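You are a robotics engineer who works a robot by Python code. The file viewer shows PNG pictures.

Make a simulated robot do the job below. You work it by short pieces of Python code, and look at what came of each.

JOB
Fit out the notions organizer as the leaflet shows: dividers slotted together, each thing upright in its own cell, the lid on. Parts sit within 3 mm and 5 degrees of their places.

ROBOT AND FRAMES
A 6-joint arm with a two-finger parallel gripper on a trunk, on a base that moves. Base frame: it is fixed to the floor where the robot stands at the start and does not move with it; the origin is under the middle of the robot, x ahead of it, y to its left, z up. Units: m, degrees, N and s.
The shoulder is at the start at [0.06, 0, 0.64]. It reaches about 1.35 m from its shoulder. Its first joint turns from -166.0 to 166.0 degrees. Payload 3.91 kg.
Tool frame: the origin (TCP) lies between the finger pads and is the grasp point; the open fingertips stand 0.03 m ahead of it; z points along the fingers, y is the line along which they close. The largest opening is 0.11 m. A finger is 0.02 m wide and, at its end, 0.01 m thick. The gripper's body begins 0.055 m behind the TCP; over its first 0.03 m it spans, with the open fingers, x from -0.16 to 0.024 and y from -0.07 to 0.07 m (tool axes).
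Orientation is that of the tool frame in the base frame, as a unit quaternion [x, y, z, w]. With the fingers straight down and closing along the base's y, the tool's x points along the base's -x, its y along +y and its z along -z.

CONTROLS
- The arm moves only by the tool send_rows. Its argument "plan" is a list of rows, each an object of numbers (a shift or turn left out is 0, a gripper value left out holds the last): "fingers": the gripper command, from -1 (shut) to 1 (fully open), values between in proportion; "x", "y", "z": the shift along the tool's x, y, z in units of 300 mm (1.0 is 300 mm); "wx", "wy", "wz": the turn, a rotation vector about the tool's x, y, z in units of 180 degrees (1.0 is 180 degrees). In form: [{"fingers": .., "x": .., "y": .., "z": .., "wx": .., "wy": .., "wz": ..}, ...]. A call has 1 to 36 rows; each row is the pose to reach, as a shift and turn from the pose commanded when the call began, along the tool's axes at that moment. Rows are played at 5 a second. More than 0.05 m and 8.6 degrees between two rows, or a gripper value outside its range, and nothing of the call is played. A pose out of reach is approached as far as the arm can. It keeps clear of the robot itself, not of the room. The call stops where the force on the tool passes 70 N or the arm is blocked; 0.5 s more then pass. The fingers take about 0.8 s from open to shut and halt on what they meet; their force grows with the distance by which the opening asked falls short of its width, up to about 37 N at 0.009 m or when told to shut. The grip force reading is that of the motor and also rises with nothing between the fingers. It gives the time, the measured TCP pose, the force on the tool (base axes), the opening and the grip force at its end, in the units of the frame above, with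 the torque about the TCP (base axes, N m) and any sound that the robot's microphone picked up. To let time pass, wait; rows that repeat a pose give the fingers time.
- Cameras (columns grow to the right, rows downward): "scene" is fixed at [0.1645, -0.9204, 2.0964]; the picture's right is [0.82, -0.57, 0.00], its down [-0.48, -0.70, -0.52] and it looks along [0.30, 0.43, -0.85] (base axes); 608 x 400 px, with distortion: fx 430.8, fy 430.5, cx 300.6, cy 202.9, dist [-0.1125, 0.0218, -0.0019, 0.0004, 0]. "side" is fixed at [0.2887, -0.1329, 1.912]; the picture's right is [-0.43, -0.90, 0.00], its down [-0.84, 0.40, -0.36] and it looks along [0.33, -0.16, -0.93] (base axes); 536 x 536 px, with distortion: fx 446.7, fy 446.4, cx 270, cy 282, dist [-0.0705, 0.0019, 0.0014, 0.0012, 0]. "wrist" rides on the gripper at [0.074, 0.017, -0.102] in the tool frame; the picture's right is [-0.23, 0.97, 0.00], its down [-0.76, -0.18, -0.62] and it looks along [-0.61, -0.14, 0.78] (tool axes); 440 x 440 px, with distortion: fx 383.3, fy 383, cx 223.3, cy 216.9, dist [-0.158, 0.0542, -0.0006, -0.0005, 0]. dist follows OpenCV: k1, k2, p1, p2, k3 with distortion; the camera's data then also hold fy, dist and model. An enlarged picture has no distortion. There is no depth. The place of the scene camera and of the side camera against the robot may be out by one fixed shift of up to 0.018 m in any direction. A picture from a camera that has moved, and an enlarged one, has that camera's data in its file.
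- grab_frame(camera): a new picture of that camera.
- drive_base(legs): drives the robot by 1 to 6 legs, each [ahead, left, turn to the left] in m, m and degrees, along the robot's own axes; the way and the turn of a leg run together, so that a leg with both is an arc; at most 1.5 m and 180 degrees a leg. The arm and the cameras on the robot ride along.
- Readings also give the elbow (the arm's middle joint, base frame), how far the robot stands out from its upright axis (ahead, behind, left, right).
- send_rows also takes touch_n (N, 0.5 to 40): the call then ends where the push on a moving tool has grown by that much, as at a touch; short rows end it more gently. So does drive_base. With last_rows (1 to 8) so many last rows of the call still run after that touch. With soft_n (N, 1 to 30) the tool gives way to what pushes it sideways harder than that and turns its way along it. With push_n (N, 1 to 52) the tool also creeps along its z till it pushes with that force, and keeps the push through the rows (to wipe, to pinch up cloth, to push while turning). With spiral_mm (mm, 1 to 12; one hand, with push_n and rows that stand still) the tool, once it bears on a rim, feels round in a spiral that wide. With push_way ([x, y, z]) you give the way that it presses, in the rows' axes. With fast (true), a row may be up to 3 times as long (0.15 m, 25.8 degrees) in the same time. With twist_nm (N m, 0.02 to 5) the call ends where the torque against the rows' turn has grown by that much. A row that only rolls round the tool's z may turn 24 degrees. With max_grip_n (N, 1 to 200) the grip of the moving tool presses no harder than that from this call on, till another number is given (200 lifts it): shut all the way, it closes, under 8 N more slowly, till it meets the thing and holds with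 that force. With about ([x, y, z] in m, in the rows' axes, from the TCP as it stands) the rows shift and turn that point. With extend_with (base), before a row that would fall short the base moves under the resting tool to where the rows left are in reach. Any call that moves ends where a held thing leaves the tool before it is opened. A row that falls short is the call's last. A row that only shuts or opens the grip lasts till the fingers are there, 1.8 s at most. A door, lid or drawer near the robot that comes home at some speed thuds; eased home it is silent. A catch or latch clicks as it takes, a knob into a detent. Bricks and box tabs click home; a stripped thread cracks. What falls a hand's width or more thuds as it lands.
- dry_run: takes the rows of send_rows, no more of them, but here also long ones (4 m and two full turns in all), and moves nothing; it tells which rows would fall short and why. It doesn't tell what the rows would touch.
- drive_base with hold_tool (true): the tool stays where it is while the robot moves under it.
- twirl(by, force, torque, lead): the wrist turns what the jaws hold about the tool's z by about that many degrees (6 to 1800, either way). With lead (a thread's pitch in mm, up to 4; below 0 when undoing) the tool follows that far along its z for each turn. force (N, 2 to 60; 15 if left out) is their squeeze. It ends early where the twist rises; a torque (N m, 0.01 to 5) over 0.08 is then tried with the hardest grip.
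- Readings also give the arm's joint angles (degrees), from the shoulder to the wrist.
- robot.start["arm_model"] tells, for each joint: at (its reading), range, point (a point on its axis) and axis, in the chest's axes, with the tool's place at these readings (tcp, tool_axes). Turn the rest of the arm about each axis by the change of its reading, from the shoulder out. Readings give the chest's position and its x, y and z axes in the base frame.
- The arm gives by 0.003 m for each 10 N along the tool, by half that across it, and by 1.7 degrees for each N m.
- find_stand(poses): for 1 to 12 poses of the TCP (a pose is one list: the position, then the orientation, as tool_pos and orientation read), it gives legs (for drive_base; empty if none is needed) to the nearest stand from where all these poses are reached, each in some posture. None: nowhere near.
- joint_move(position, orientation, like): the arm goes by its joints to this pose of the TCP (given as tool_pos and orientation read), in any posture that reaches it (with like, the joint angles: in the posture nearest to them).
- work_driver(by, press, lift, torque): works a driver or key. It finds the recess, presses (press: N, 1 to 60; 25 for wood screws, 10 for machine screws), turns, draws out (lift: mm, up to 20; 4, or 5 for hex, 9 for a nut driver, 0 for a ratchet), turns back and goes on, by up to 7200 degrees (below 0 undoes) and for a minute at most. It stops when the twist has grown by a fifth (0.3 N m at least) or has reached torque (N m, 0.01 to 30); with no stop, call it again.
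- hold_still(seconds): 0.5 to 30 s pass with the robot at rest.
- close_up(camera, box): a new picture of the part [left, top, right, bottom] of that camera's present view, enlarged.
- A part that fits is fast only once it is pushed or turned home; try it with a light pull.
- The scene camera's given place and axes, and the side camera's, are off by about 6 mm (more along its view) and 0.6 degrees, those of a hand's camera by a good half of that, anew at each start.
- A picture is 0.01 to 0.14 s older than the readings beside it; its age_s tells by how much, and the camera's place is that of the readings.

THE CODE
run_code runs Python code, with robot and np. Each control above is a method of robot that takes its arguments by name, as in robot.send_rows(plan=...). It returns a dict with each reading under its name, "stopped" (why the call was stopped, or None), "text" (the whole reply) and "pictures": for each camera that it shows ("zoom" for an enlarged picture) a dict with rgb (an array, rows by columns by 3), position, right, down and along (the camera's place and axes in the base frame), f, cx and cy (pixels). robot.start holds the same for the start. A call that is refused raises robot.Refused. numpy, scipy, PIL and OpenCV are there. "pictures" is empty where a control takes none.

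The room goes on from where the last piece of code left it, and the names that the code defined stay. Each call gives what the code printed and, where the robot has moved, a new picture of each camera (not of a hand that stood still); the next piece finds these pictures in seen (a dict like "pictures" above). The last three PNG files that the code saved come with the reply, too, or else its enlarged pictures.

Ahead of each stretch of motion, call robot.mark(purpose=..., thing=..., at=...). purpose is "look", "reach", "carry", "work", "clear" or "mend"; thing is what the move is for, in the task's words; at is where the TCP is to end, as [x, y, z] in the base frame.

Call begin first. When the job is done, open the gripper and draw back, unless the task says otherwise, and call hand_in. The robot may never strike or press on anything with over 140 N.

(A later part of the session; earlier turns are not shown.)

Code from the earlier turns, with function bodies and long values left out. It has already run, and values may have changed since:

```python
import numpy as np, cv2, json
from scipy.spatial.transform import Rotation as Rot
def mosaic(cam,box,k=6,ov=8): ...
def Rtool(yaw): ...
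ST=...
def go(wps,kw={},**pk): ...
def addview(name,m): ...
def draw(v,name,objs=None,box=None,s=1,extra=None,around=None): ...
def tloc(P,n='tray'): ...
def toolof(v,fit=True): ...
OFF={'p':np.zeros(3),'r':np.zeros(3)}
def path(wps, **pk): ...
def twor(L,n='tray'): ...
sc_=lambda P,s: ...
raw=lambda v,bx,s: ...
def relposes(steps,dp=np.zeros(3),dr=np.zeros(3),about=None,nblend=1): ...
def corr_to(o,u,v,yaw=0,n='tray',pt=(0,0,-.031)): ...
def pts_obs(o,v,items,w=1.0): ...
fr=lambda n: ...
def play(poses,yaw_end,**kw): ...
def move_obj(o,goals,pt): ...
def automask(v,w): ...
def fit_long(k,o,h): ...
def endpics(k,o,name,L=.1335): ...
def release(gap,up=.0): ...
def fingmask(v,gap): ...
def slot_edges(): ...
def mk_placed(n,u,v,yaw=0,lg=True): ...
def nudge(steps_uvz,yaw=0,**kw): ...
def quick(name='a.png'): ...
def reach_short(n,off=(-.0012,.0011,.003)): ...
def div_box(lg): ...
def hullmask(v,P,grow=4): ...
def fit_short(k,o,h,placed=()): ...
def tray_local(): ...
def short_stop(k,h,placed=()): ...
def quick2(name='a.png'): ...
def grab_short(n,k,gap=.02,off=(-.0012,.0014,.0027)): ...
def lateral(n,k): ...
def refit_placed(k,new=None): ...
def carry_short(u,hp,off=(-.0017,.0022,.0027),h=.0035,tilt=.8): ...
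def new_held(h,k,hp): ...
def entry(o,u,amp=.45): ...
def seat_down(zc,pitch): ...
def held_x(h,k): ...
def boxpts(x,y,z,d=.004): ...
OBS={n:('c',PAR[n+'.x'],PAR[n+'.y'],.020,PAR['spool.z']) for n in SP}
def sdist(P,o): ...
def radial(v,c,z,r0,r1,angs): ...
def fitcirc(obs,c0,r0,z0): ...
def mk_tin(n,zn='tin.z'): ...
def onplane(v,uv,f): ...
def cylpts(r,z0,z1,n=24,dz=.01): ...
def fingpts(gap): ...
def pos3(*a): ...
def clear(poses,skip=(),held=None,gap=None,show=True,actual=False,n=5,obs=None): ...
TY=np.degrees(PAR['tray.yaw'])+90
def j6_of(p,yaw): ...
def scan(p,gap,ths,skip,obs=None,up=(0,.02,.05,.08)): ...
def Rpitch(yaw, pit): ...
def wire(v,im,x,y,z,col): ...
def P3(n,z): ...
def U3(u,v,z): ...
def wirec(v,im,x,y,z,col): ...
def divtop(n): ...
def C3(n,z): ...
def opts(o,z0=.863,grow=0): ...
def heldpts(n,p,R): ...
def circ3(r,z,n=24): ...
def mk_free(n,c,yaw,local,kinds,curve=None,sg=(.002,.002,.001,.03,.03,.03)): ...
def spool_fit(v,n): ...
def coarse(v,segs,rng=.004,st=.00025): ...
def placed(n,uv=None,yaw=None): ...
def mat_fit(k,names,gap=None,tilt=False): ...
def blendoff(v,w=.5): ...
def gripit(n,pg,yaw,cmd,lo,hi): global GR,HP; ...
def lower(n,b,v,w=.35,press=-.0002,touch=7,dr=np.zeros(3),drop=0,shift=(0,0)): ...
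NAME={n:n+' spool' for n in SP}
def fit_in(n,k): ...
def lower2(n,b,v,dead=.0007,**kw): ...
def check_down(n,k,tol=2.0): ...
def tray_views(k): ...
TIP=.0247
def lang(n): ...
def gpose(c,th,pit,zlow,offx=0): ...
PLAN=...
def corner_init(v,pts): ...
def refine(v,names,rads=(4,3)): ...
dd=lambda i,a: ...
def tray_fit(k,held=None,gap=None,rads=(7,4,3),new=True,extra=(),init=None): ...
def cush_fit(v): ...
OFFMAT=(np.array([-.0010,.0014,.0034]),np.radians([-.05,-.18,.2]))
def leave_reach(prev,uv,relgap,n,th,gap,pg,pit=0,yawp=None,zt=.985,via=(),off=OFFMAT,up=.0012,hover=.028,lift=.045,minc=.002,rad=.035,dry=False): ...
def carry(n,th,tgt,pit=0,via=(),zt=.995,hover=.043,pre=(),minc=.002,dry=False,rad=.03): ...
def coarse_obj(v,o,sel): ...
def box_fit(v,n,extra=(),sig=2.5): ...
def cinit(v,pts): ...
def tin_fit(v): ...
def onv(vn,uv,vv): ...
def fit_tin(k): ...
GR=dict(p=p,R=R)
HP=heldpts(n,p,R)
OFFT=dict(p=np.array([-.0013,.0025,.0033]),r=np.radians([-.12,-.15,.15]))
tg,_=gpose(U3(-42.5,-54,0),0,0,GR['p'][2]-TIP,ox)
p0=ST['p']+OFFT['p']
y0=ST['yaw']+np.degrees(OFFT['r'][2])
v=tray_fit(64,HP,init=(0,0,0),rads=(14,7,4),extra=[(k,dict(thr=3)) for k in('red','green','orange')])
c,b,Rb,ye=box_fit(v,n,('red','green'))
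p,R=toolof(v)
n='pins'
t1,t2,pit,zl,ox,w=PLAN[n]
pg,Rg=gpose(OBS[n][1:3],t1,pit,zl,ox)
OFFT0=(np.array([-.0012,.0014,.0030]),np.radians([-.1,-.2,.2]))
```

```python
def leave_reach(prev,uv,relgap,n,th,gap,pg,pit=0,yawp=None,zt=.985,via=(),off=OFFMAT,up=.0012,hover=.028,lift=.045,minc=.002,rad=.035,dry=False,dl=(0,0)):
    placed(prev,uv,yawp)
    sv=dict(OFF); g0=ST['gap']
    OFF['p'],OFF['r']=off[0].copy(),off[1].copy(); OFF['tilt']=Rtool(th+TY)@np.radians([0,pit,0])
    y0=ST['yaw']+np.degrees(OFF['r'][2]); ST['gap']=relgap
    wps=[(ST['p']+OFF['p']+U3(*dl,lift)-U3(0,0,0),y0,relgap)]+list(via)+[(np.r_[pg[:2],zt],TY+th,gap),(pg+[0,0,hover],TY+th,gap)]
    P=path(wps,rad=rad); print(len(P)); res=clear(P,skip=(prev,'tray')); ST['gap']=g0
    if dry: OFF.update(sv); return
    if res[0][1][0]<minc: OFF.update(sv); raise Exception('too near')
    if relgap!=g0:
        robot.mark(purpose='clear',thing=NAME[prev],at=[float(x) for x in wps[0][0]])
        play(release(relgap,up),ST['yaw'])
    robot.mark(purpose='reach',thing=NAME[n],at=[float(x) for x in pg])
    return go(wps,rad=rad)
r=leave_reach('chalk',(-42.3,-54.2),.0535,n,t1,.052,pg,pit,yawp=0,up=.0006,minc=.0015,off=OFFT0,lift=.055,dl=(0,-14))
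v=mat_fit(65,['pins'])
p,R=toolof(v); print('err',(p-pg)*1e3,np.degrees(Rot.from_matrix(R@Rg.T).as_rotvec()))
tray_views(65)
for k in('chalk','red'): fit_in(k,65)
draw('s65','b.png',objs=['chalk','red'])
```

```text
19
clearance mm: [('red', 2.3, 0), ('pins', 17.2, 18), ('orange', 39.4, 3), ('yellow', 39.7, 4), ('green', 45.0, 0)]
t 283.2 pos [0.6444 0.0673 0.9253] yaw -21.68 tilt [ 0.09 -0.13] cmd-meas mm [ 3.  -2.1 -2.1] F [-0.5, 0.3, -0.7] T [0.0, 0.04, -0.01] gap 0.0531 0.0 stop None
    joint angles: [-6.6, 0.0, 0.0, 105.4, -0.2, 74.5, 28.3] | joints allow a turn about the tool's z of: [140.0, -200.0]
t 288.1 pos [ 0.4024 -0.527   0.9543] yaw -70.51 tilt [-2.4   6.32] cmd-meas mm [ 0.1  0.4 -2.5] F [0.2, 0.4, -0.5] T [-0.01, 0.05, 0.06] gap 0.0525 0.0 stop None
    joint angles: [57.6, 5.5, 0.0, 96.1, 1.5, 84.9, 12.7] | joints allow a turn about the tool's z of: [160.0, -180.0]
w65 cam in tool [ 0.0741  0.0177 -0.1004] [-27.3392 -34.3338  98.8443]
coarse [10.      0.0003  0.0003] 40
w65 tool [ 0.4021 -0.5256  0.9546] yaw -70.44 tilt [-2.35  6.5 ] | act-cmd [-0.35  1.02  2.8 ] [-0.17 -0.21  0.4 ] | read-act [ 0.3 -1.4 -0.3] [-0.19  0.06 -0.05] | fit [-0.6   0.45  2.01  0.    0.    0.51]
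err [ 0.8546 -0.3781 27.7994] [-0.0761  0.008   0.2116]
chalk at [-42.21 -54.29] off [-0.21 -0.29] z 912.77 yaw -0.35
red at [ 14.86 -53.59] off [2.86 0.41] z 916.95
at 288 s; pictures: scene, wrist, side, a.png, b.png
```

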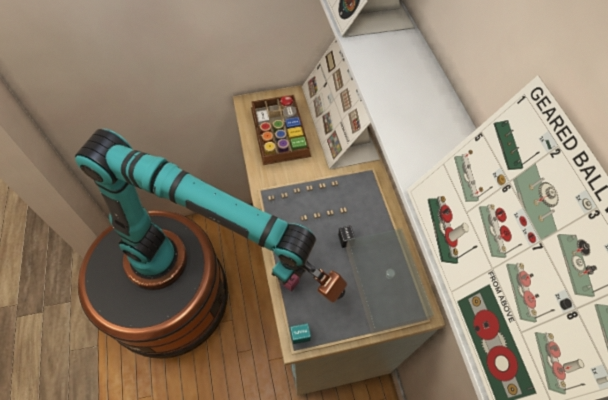

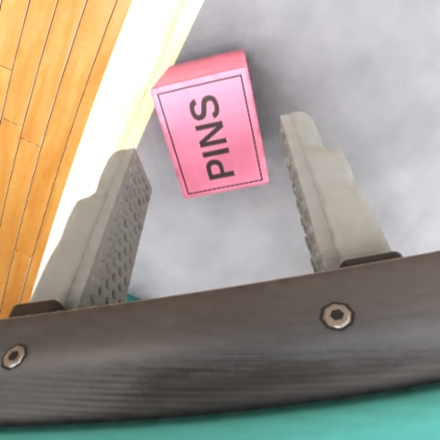

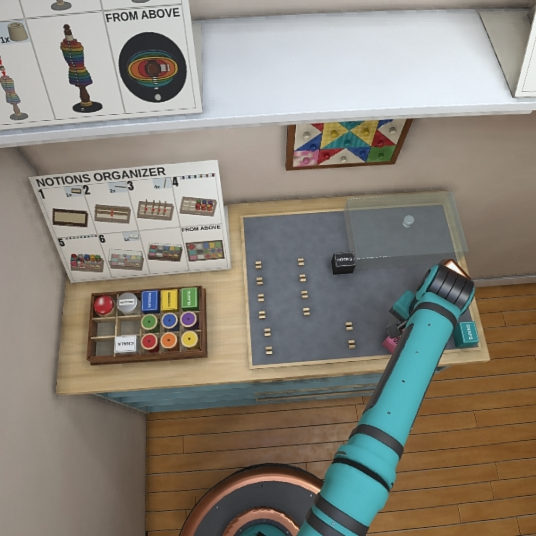

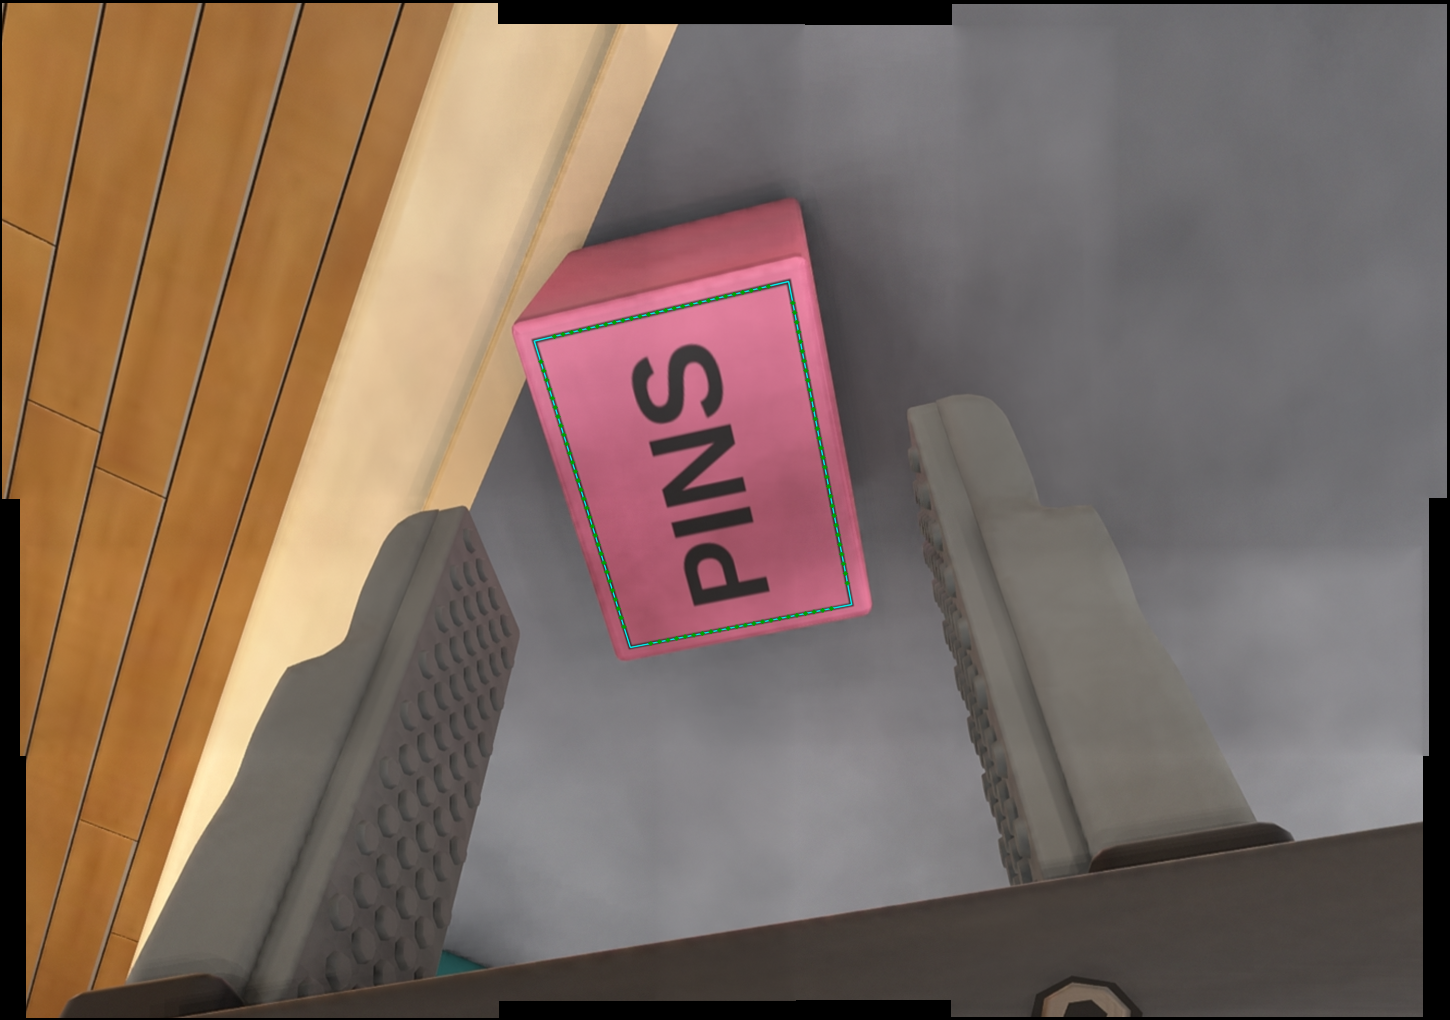

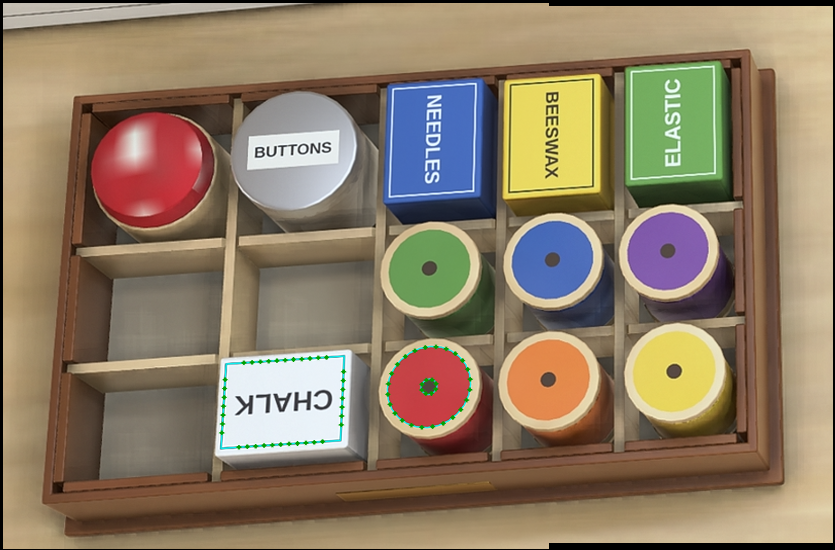

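```python
for k in('green','orange','blue'): fit_in(k,65)
blendoff(v,.6); OFF['p'][2]=.0031
gripit(n,pg,TY+t1,.033,.034,.040)
tg,_=gpose(C3(n,0),t2,pit,zl,ox)
r=carry(n,t2,tg,pit,minc=.005)
v=tray_fit(66,HP,init=(0,0,0),rads=(14,7,4),extra=[('chalk',dict(thr=1.5,sig=2.2))]); c,b,Rb,ye=box_fit(v,n,('chalk',))
addview('c66',mosaic('scene',[232,75,292,130],6)); draw('c66','b.png',objs=[n+'@'+v,'chalk'],box=[160,40,460,340],s=3)
```

```text
green at [13.86 -6.17] off [ 1.86 -0.17] z 916.96 
orange at [ 60.66 -54.22] off [ 0.66 -0.22] z 916.96 
blue at [61.81 -6.22] off [ 1.81 -0.22] z 916.94 
clearance mm: [('snaps', 65.6, 2), ('lid', 66.7, 2), ('knob', 135.7, 2)]
t 289.2 pos [ 0.4023 -0.5241  0.9274] yaw -71.01 tilt [-2.3   6.42] cmd-meas mm [-0.3 -2.3 -3.7] F [0.2, -0.2, 0.1] T [0.0, 0.0, 0.01] gap 0.0525 0.0 stop None
    joint angles: [57.5, 5.8, 0.0, 98.7, 1.6, 82.1, 13.2] | joints allow a turn about the tool's z of: [160.0, -180.0]
t 290.0 pos [ 0.4019 -0.5242  0.9272] yaw -70.92 tilt [-2.4   6.49] cmd-meas mm [ 0.1 -2.2 -3.5] F [0.0, 0.7, 0.6] T [0.01, 0.02, 0.02] gap 0.0379 18.4 stop None
    mean force: [0.32, 0.11, 0.81] | joint angles: [57.5, 5.8, 0.0, 98.7, 1.5, 82.2, 13.2] | joints allow a turn about the tool's z of: [160.0, -180.0]
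21
clearance mm: [('tray', 7.4, 20), ('chalk', 9.4, 20), ('yellow', 14.0, 13), ('orange', 14.1, 14), ('red', 14.1, 15)]
t 295.5 pos [0.686  0.1133 0.9681] yaw -111.46 tilt [2.79 6.47] cmd-meas mm [ 2.  -2.6 -1.6] F [-0.5, -0.6, 0.4] T [0.02, 0.0, -0.04] gap 0.0374 18.2 stop None
    joint angles: [-8.4, 2.6, 0.0, 98.0, 6.2, 75.6, 118.4] | joints allow a turn about the tool's z of: [50.0, -290.0]
w66 cam in tool [ 0.0748  0.0175 -0.1032] [-27.402  -34.5824  98.6361]
w66 tool [0.687  0.1148 0.9687] yaw -111.36 tilt [2.72 6.46] | act-cmd [-0.96  4.1   2.24] [-0.17 -0.34  0.3 ] | read-act [-1.  -1.5 -0.6] [ 0.01 -0.06 -0.11] | fit [ 0.56  0.86 -0.79  0.    0.   -1.02]
pins top [-102.36  -53.94  955.23] bottom [-103.06  -53.64  905.24] yaw err 0.06 tilt [-0.61 -0.61] in tool [-0.51  0.29 13.51] moved [-0.2 -1.3  0.6 11.6 -6.8 -1.7]
at 296 s; pictures: scene, wrist, side, a.png, b.png
```

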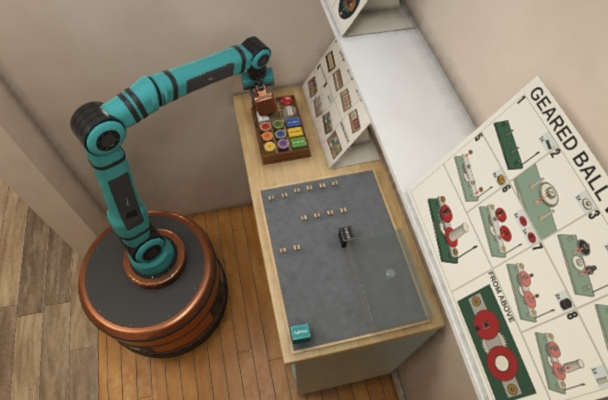

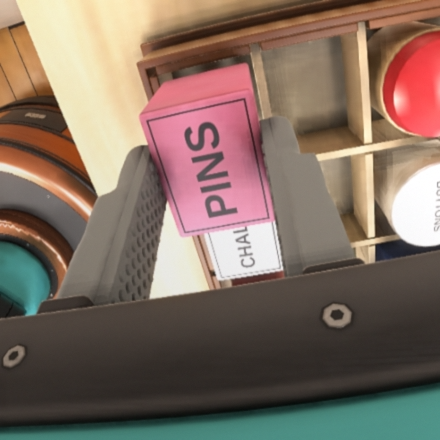

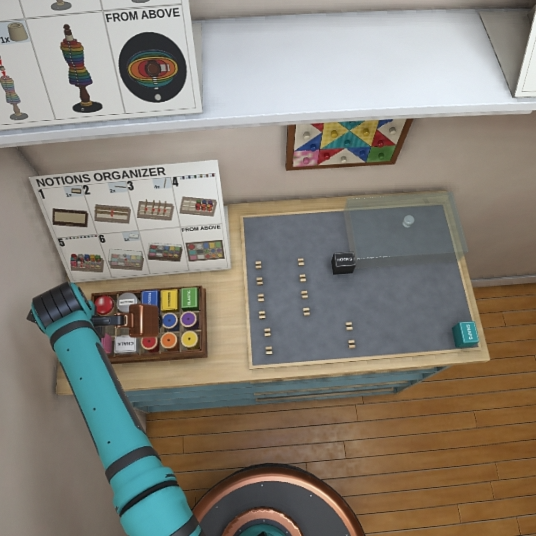

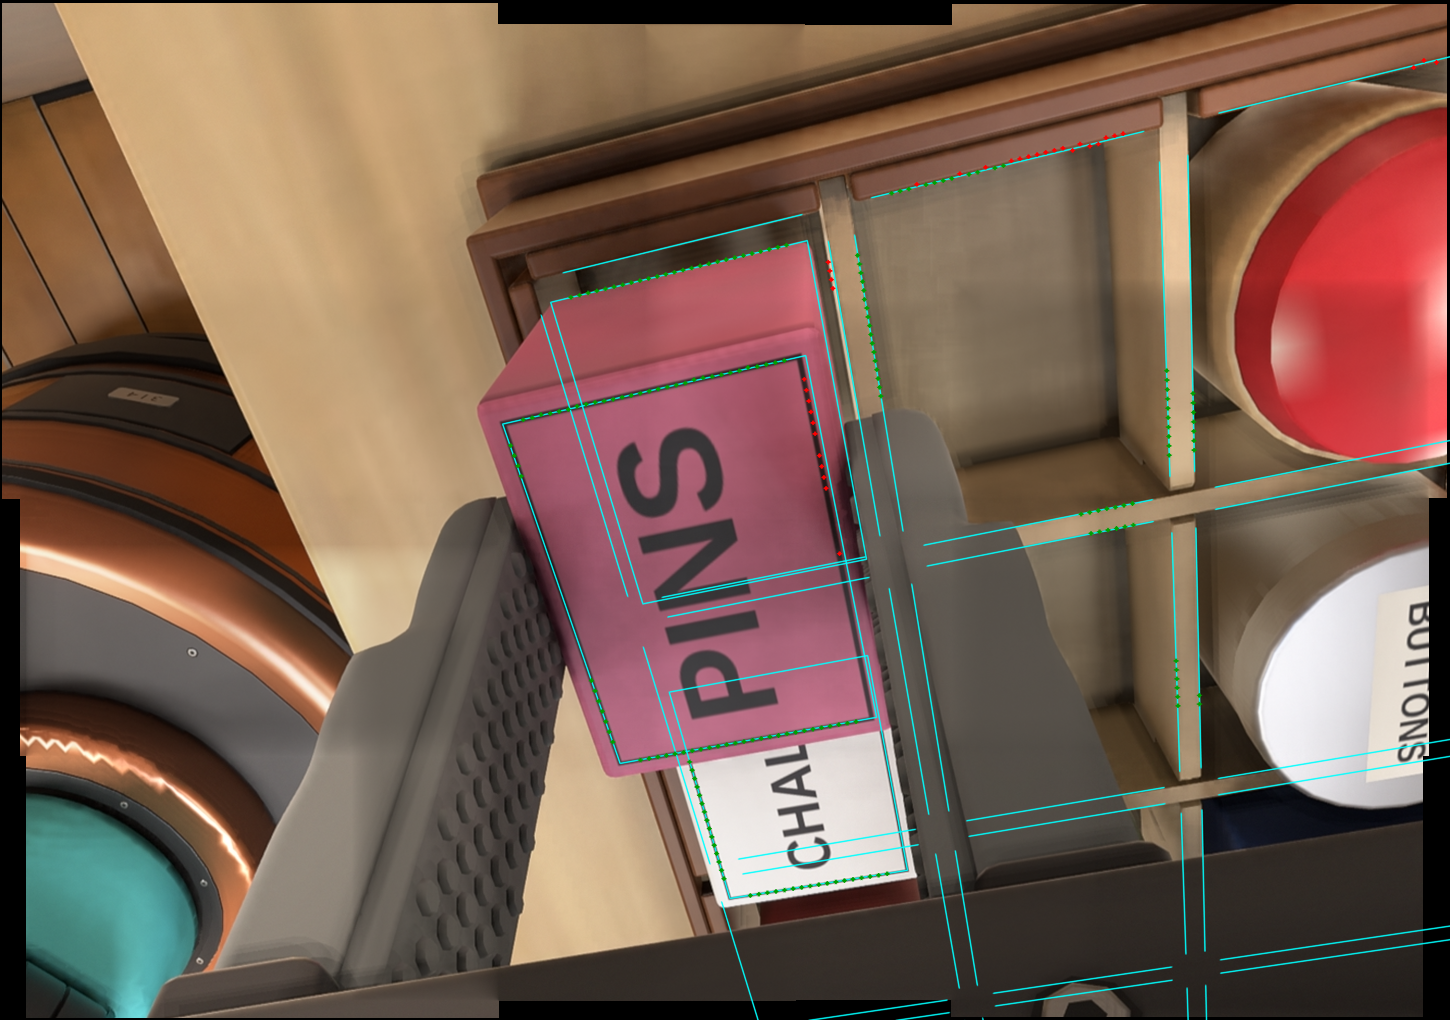

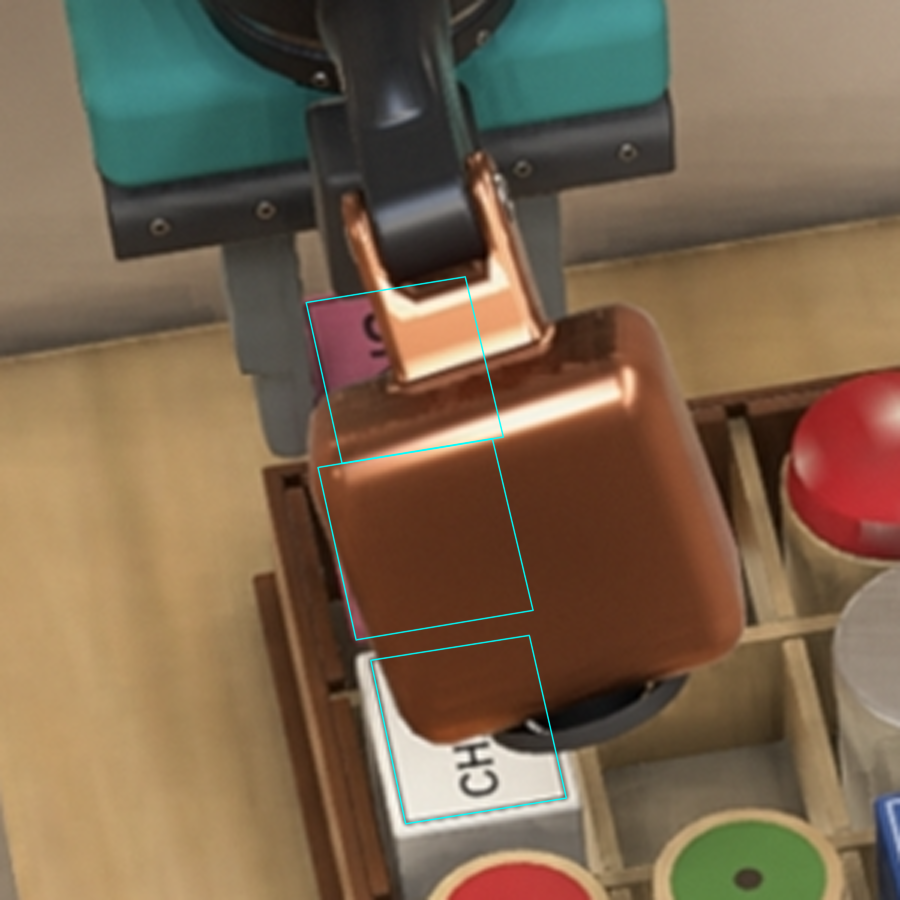

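```python
r=lower(n,np.r_[U3(-102.4,-54.1,0)[:2],b[2]],v,w=.2,shift=(-.3,0),press=.0014,touch=6)
v=tray_fit(67,HP,init=(0,0,0),rads=(14,7,4),extra=[('chalk',dict(thr=1.5,sig=2.2))]); c,b,Rb,ye=box_fit(v,n,('chalk',))
```

```text
correction [  0.33   1.15 -43.86]
t 297.9 pos [0.6854 0.1125 0.9265] yaw -111.47 tilt [2.73 6.56] cmd-meas mm [ 2.9 -0.7 -3.9] F [-0.2, -0.3, 2.4] T [0.01, 0.09, 0.01] gap 0.0374 17.8 stop None
    joint angles: [-8.3, 3.1, 0.0, 101.8, 6.3, 71.4, 117.9] | joints allow a turn about the tool's z of: [50.0, -290.0]
w67 cam in tool [ 0.0756  0.0184 -0.1025] [-27.4032 -34.6727  98.6781]
w67 tool [0.6866 0.1143 0.9269] yaw -111.41 tilt [2.6  6.53] | act-cmd [-1.68  2.5   4.3 ] [-0.1  -0.22  0.27] | read-act [-1.2 -1.8 -0.4] [ 0.04 -0.12 -0.06] | fit [-0.26  0.75 -0.41  0.    0.   -0.65]
pins top [-101.49  -54.42  912.63] bottom [-101.42  -54.16  862.64] yaw err 0.16 tilt [-0.24  0.18] in tool [-0.92  0.04 14.26] moved [-0.5 -1.5 -0.2 -3.3 -2.7  0.7]
at 298 s; pictures: scene, wrist, side, a.png
```

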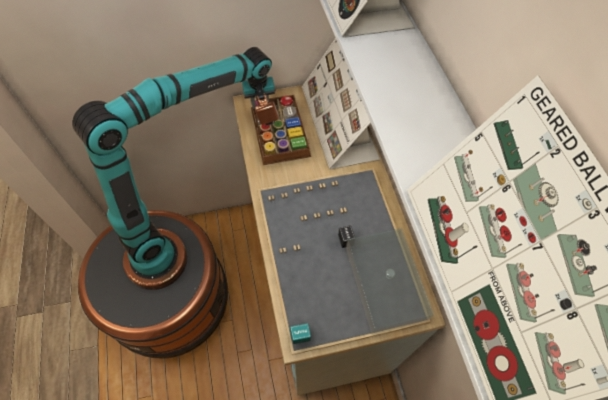

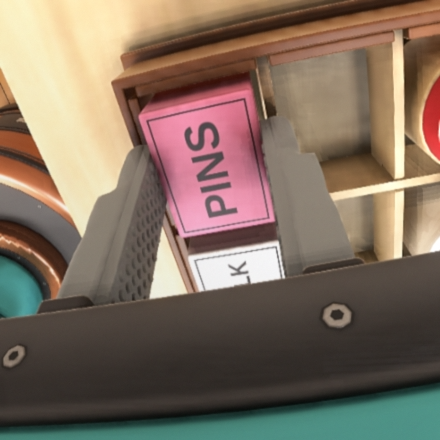

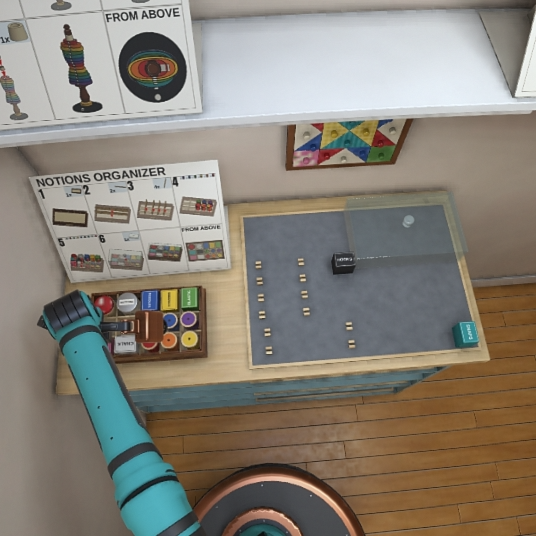

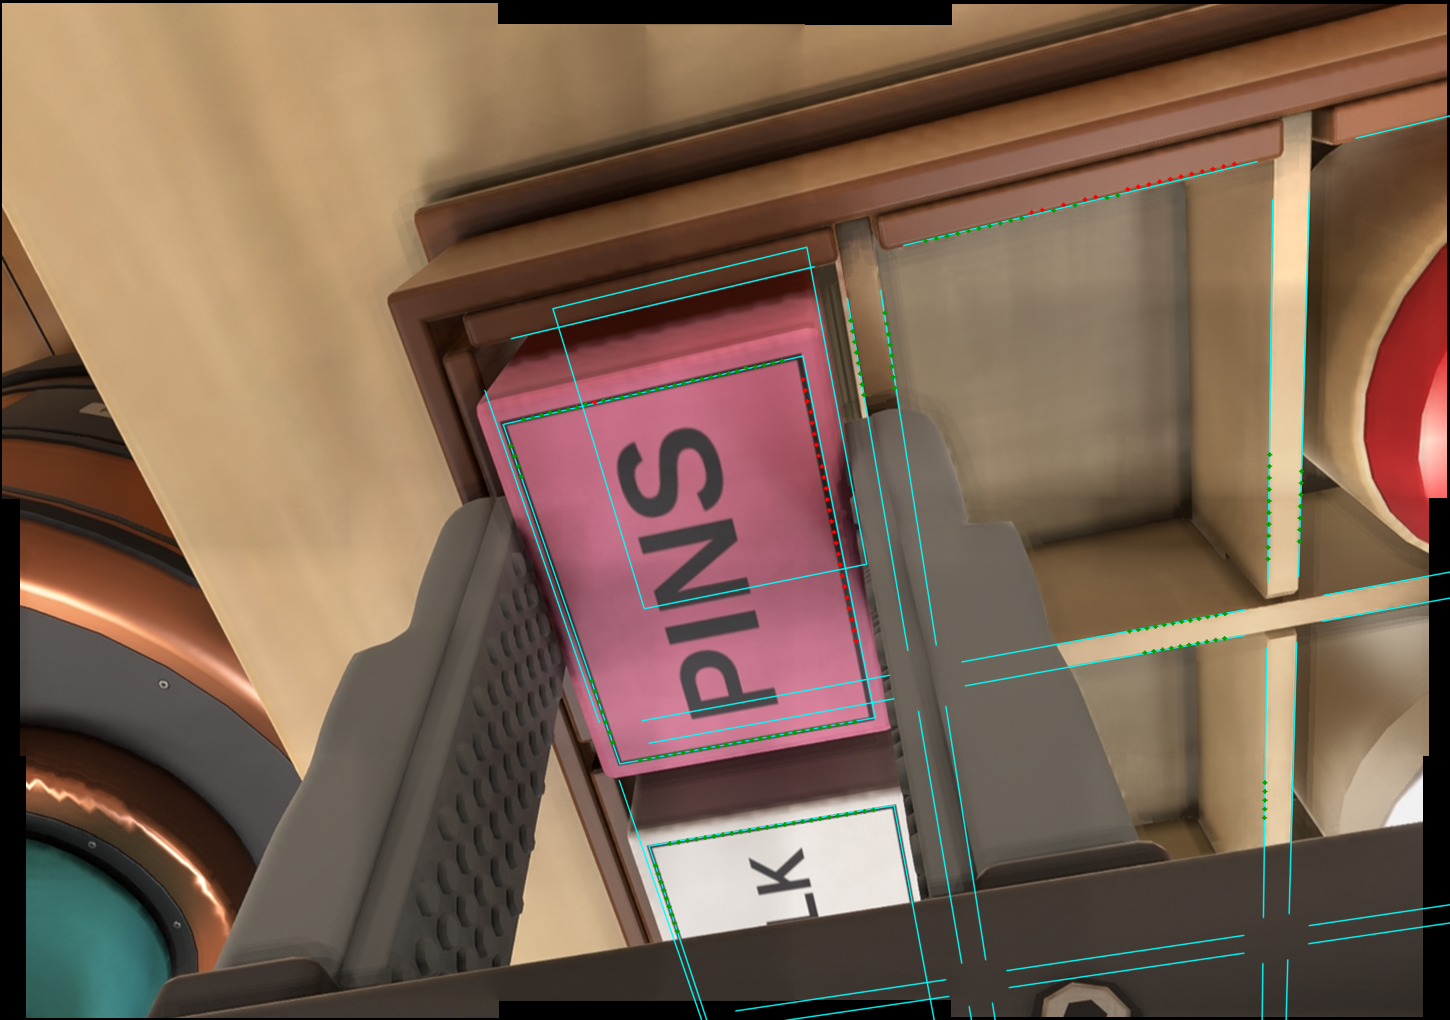

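```python
n='snaps'; t1,t2,pit,zl,ox,w=PLAN[n]; pg,Rg=gpose(OBS[n][1:3],t1,pit,zl,ox)
r=leave_reach('pins',(-101.5,-54.4),.050,n,t1,.064,pg,pit,yawp=0,up=.0006,minc=.005,off=(np.array([-.0008,.0012,.0030]),np.radians([-.1,-.2,.25])),lift=.05)
v=mat_fit(68,['snaps'])
p,R=toolof(v); print('err',(p-pg)*1e3,np.degrees(Rot.from_matrix(R@Rg.T).as_rotvec()))
tray_views(68)
for k in('chalk','pins'): fit_in(k,68)
draw('s68','b.png',objs=['chalk','pins'])
```

```text
25
clearance mm: [('snaps', 17.4, 24), ('chalk', 25.6, 0), ('left wall', 31.9, 0), ('green', 34.0, 4), ('blue', 34.3, 5)]
t 298.6 pos [0.6866 0.1137 0.9257] yaw -111.32 tilt [2.37 6.47] cmd-meas mm [ 1.7 -1.9 -2.5] F [-0.2, 1.0, 0.0] T [0.06, -0.02, 0.02] gap 0.0501 0.1 stop None
    joint angles: [-8.4, 3.3, 0.0, 101.8, 6.3, 71.5, 117.9] | joints allow a turn about the tool's z of: [50.0, -290.0]
t 304.6 pos [ 0.3379 -0.681   0.9537] yaw -112.68 tilt [-0.22  0.13] cmd-meas mm [ 1.2  0.  -2.8] F [0.7, 0.0, 0.3] T [-0.01, 0.0, 0.02] gap 0.0636 0.0 stop None
    joint angles: [67.8, 13.7, 0.0, 85.6, -0.1, 80.7, 44.8] | joints allow a turn about the tool's z of: [120.0, -210.0]
w68 cam in tool [ 0.0742  0.0187 -0.1014] [-27.3938 -34.4974  98.7866]
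coarse [10.      0.0008 -0.0007] 40
w68 tool [ 0.3384 -0.6805  0.9539] yaw -112.59 tilt [-0.19  0.14] | act-cmd [-0.69  0.46  3.03] [ 0.04 -0.01  0.34] | read-act [-0.5 -0.5 -0.2] [-0.02  0.04 -0.09] | fit [-1.17  0.73  0.84  0.    0.    0.82]
err [ 0.115  -0.7393 28.0274] [0.1424 0.1857 0.092 ]
chalk at [-42.2  -54.29] off [-0.2  -0.29] z 912.76 yaw -0.35
pins at [-102.16  -53.93] off [-0.16  0.07] z 912.78 yaw 0.22
at 305 s; pictures: scene, wrist, side, a.png, b.png
```

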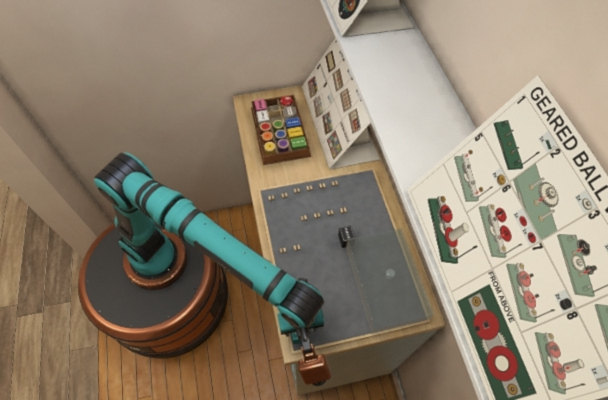

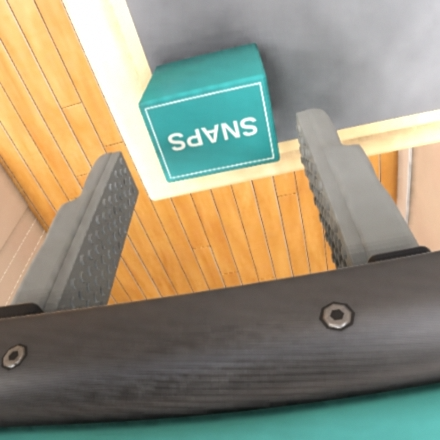

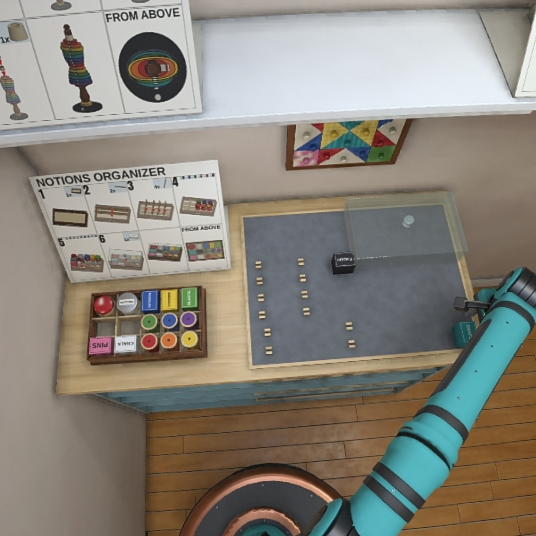

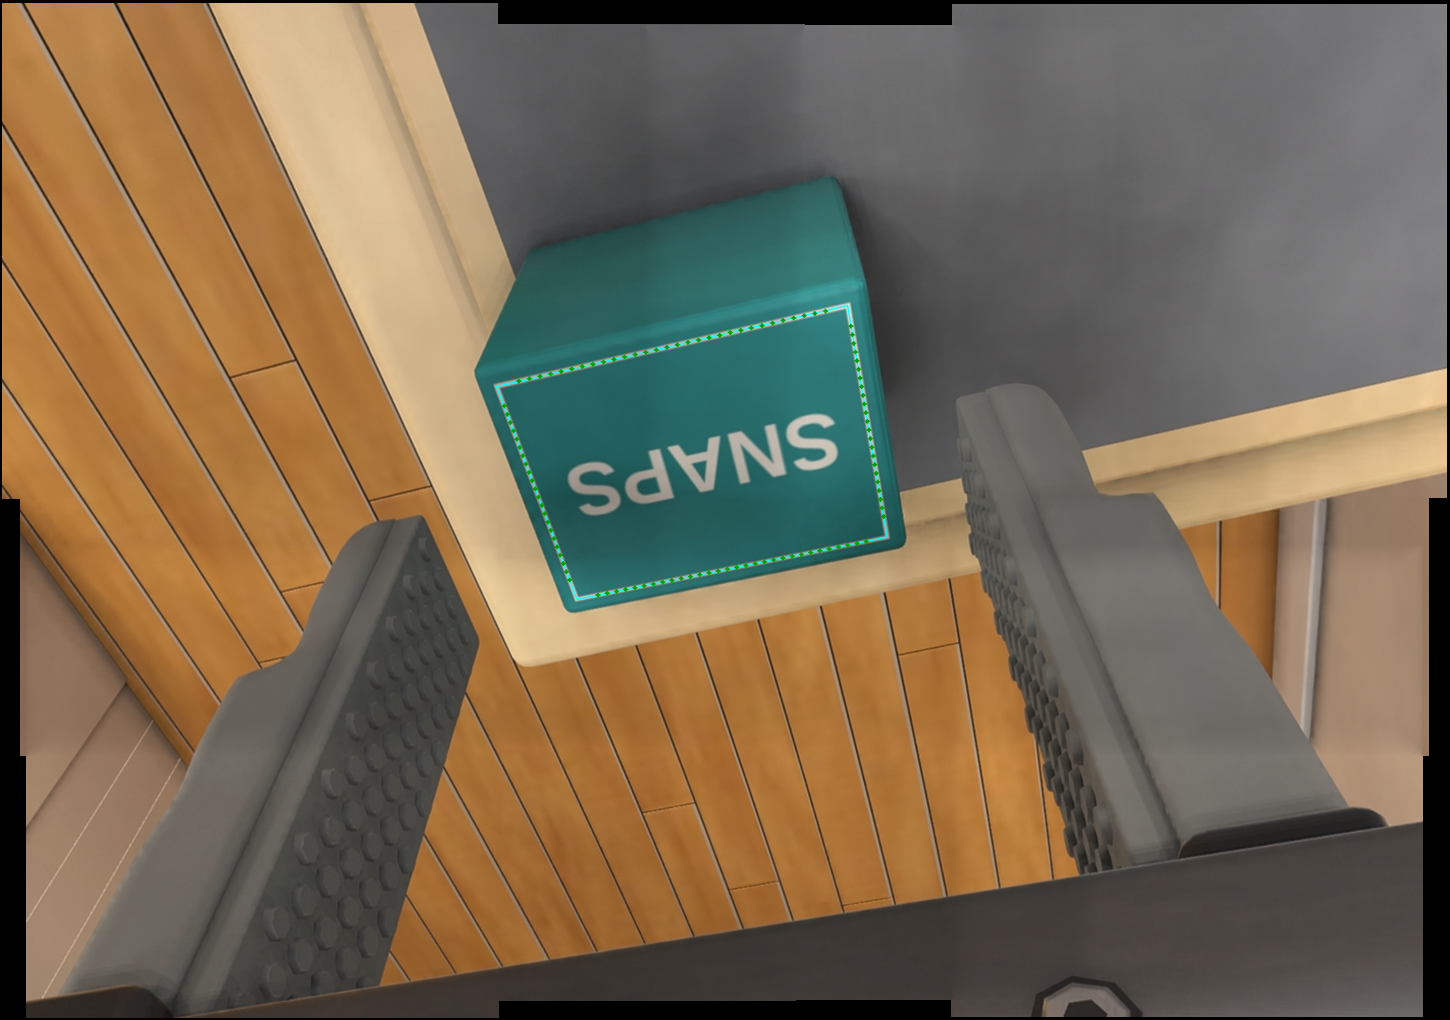

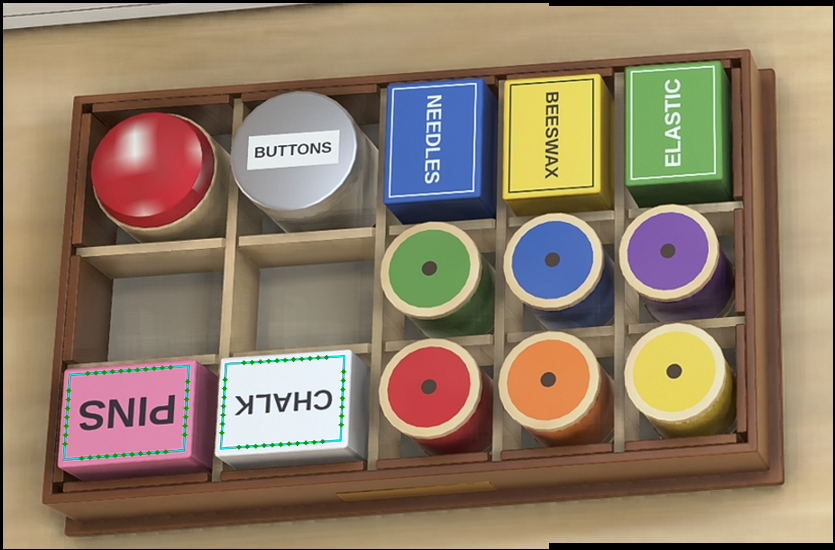

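```python
blendoff(v,.4); OFF['p'][2]=.0032
gripit(n,pg,TY+t1,.045,.046,.052)
tg,_=gpose(C3(n,0),t2,pit,zl,ox)
r=carry(n,t2,tg,pit,minc=.005)
v=tray_fit(69,HP,init=(0,0,0),rads=(14,7,4),extra=[(k,dict(thr=1.5,sig=2.2)) for k in('pins','chalk')]); c,b,Rb,ye=box_fit(v,n,('chalk','pins'))
addview('c69',mosaic('scene',[242,72,302,127],6)); draw('c69','b.png',objs=[n+'@'+v,'chalk'],box=[160,40,460,340],s=3)
```

```text
clearance mm: [('lid', 151.4, 2), ('knob', 230.1, 2), ('shelf', 233.1, 0)]
t 305.8 pos [ 0.3388 -0.679   0.9268] yaw -112.59 tilt [ 0.06 -0.1 ] cmd-meas mm [ 0.2 -1.7 -4.1] F [-0.2, -0.4, 0.1] T [0.02, -0.03, -0.02] gap 0.0636 0.0 stop None
    joint angles: [67.8, 13.7, 0.0, 88.5, 0.1, 77.5, 44.8] | joints allow a turn about the tool's z of: [120.0, -210.0]
t 306.4 pos [ 0.3384 -0.6788  0.9265] yaw -112.59 tilt [ 0.06 -0.1 ] cmd-meas mm [ 0.6 -1.9 -3.8] F [0.6, 0.1, 0.1] T [-0.01, -0.03, -0.01] gap 0.0494 17.9 stop None
    mean force: [-0.13, -0.34, 0.27] | joint angles: [67.8, 13.7, 0.0, 88.5, 0.1, 77.5, 44.7] | joints allow a turn about the tool's z of: [120.0, -210.0]
25
clearance mm: [('tray', 7.4, 24), ('pins', 9.2, 24), ('cushion', 9.8, 24), ('chalk', 13.5, 24), ('purple', 15.0, 17)]
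t 312.6 pos [0.7312 0.0955 0.9686] yaw -21.68 tilt [ 0.23 -0.04] cmd-meas mm [ 2.3 -0.2 -3. ] F [-0.5, -0.7, -1.2] T [-0.02, -0.01, 0.01] gap 0.0494 18.2 stop None
    joint angles: [-8.3, 7.8, 0.0, 91.6, -0.1, 80.2, 30.0] | joints allow a turn about the tool's z of: [140.0, -200.0]
w69 cam in tool [ 0.0737  0.0202 -0.1027] [-27.2919 -34.5567  98.8047]
w69 tool [0.7321 0.0979 0.9691] yaw -21.66 tilt [ 0.14 -0.07] | act-cmd [-1.35  2.65  3.48] [-0.19 -0.29  0.04] | read-act [-0.9 -2.4 -0.5] [ 0.03 -0.08 -0.02] | fit [-0.12 -0.25 -0.14  0.    0.    0.36]
snaps top [-102.49   -5.27  956.2 ] bottom [-102.49   -5.61  906.2 ] yaw err -0.19 tilt [ 0.36 -0.14] in tool [-0.8   0.38 12.88] moved [ 0.9  0.1  0.3  3.7  8.9 -1.3]
at 313 s; pictures: scene, wrist, side, a.png, b.png
```

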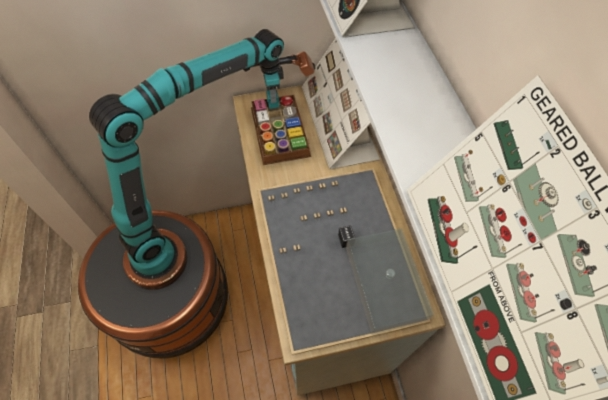

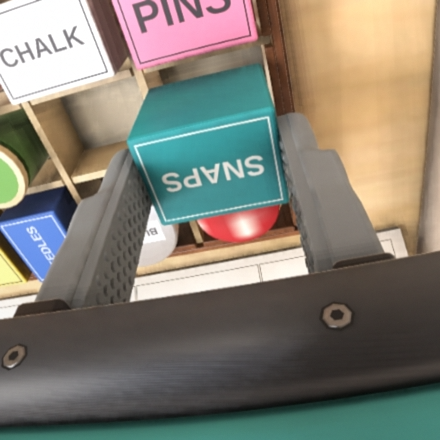

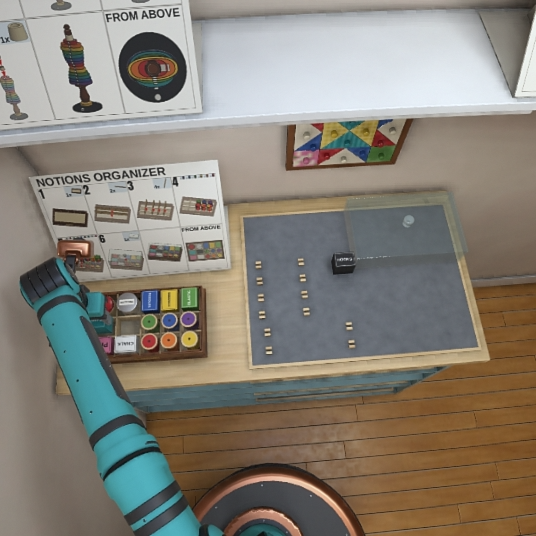

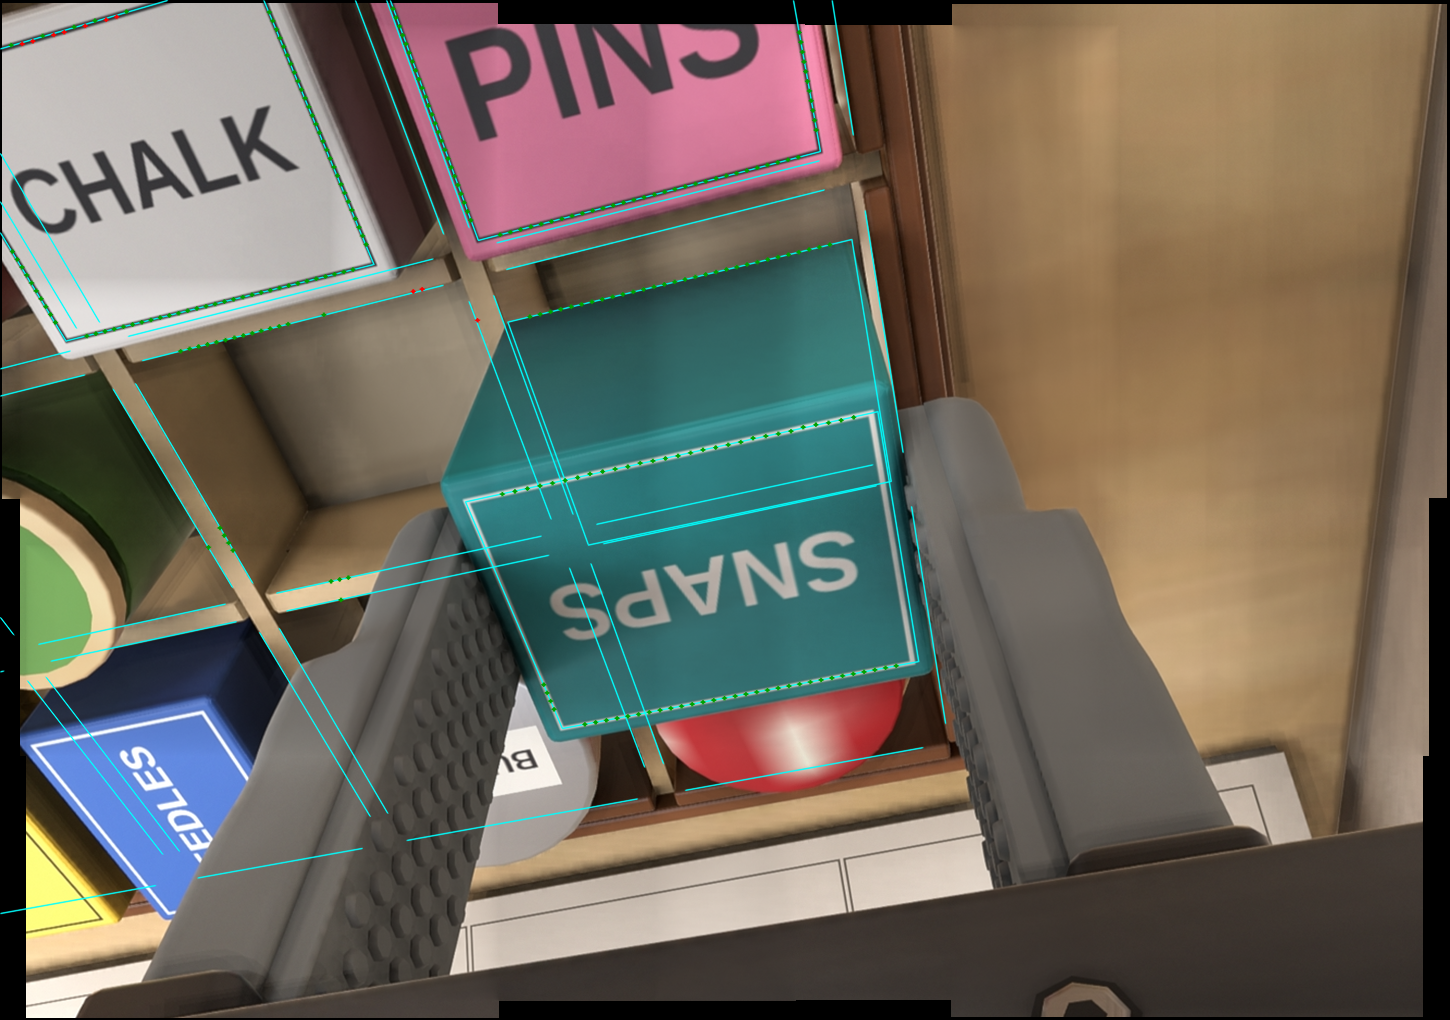

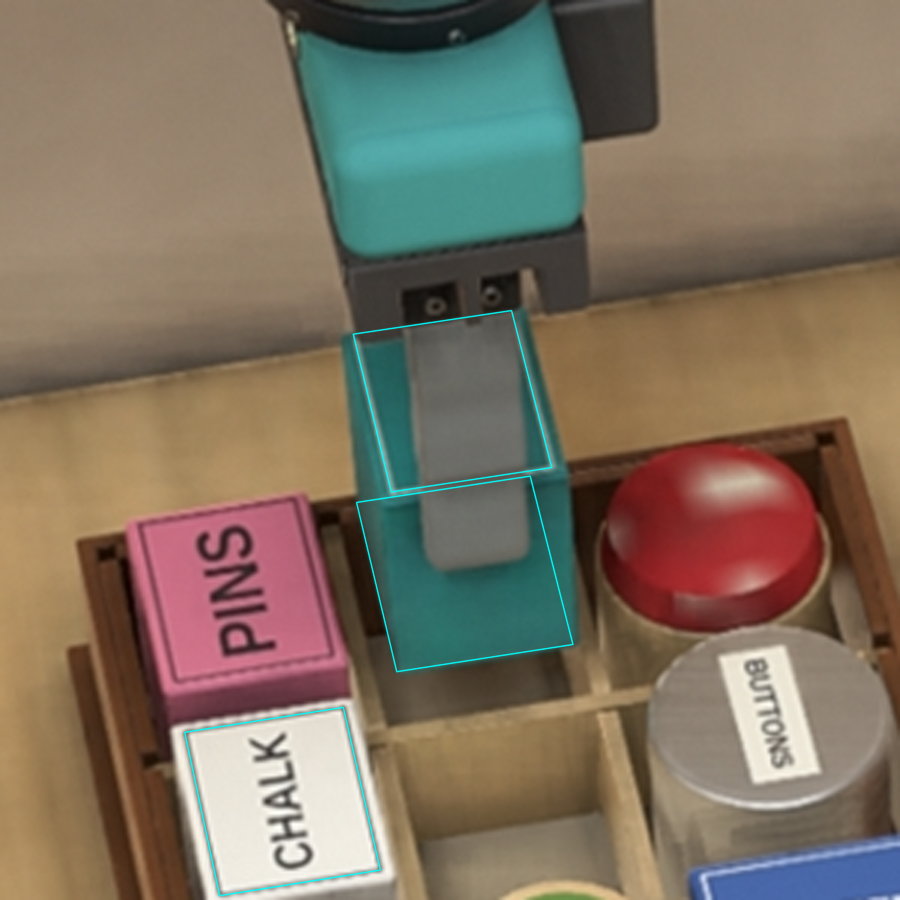

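```python
r=lower(n,np.r_[U3(-102.2,-5.2,0)[:2],b[2]-.0002],v,w=.3,shift=(-.3,0),press=.0010,touch=6)
v=tray_fit(70,HP,init=(0,0,0),rads=(16,8,4),extra=[(k,dict(thr=1.5,sig=2.5)) for k in('pins','chalk')]); c,b,Rb,ye=box_fit(v,n,('chalk','pins'))
```

```text
correction [ -0.75   0.49 -44.22]
t 315.2 pos [0.7301 0.0969 0.9267] yaw -21.79 tilt [ 0.34 -0.06] cmd-meas mm [ 2.7 -1.2 -5.3] F [0.9, -0.6, 4.2] T [0.05, 0.01, 0.0] gap 0.0494 18.0 stop None
    joint angles: [-8.3, 8.2, 0.0, 95.6, -0.1, 75.7, 30.1] | joints allow a turn about the tool's z of: [140.0, -200.0]
w70 cam in tool [ 0.0724  0.0177 -0.1016] [-27.3066 -34.3172  98.7565]
w70 tool [0.7315 0.0982 0.9264] yaw -21.61 tilt [0.19 0.08] | act-cmd [-1.22  2.48  4.99] [-0.04 -0.34  0.08] | read-act [-1.4 -1.3  0.3] [-0.14 -0.14 -0.17] | fit [0.15 1.06 0.31 0.   0.   0.93]
snaps top [-102.46   -5.71  913.06] bottom [-102.6    -5.7   863.06] yaw err -0.10 tilt [-0.06 -0.14] in tool [-1.05  0.24 13.31] moved [ 1.1 -0.2 -0.1  1.2  2.3 -0.6]
at 315 s; pictures: scene, wrist, side, a.png
```

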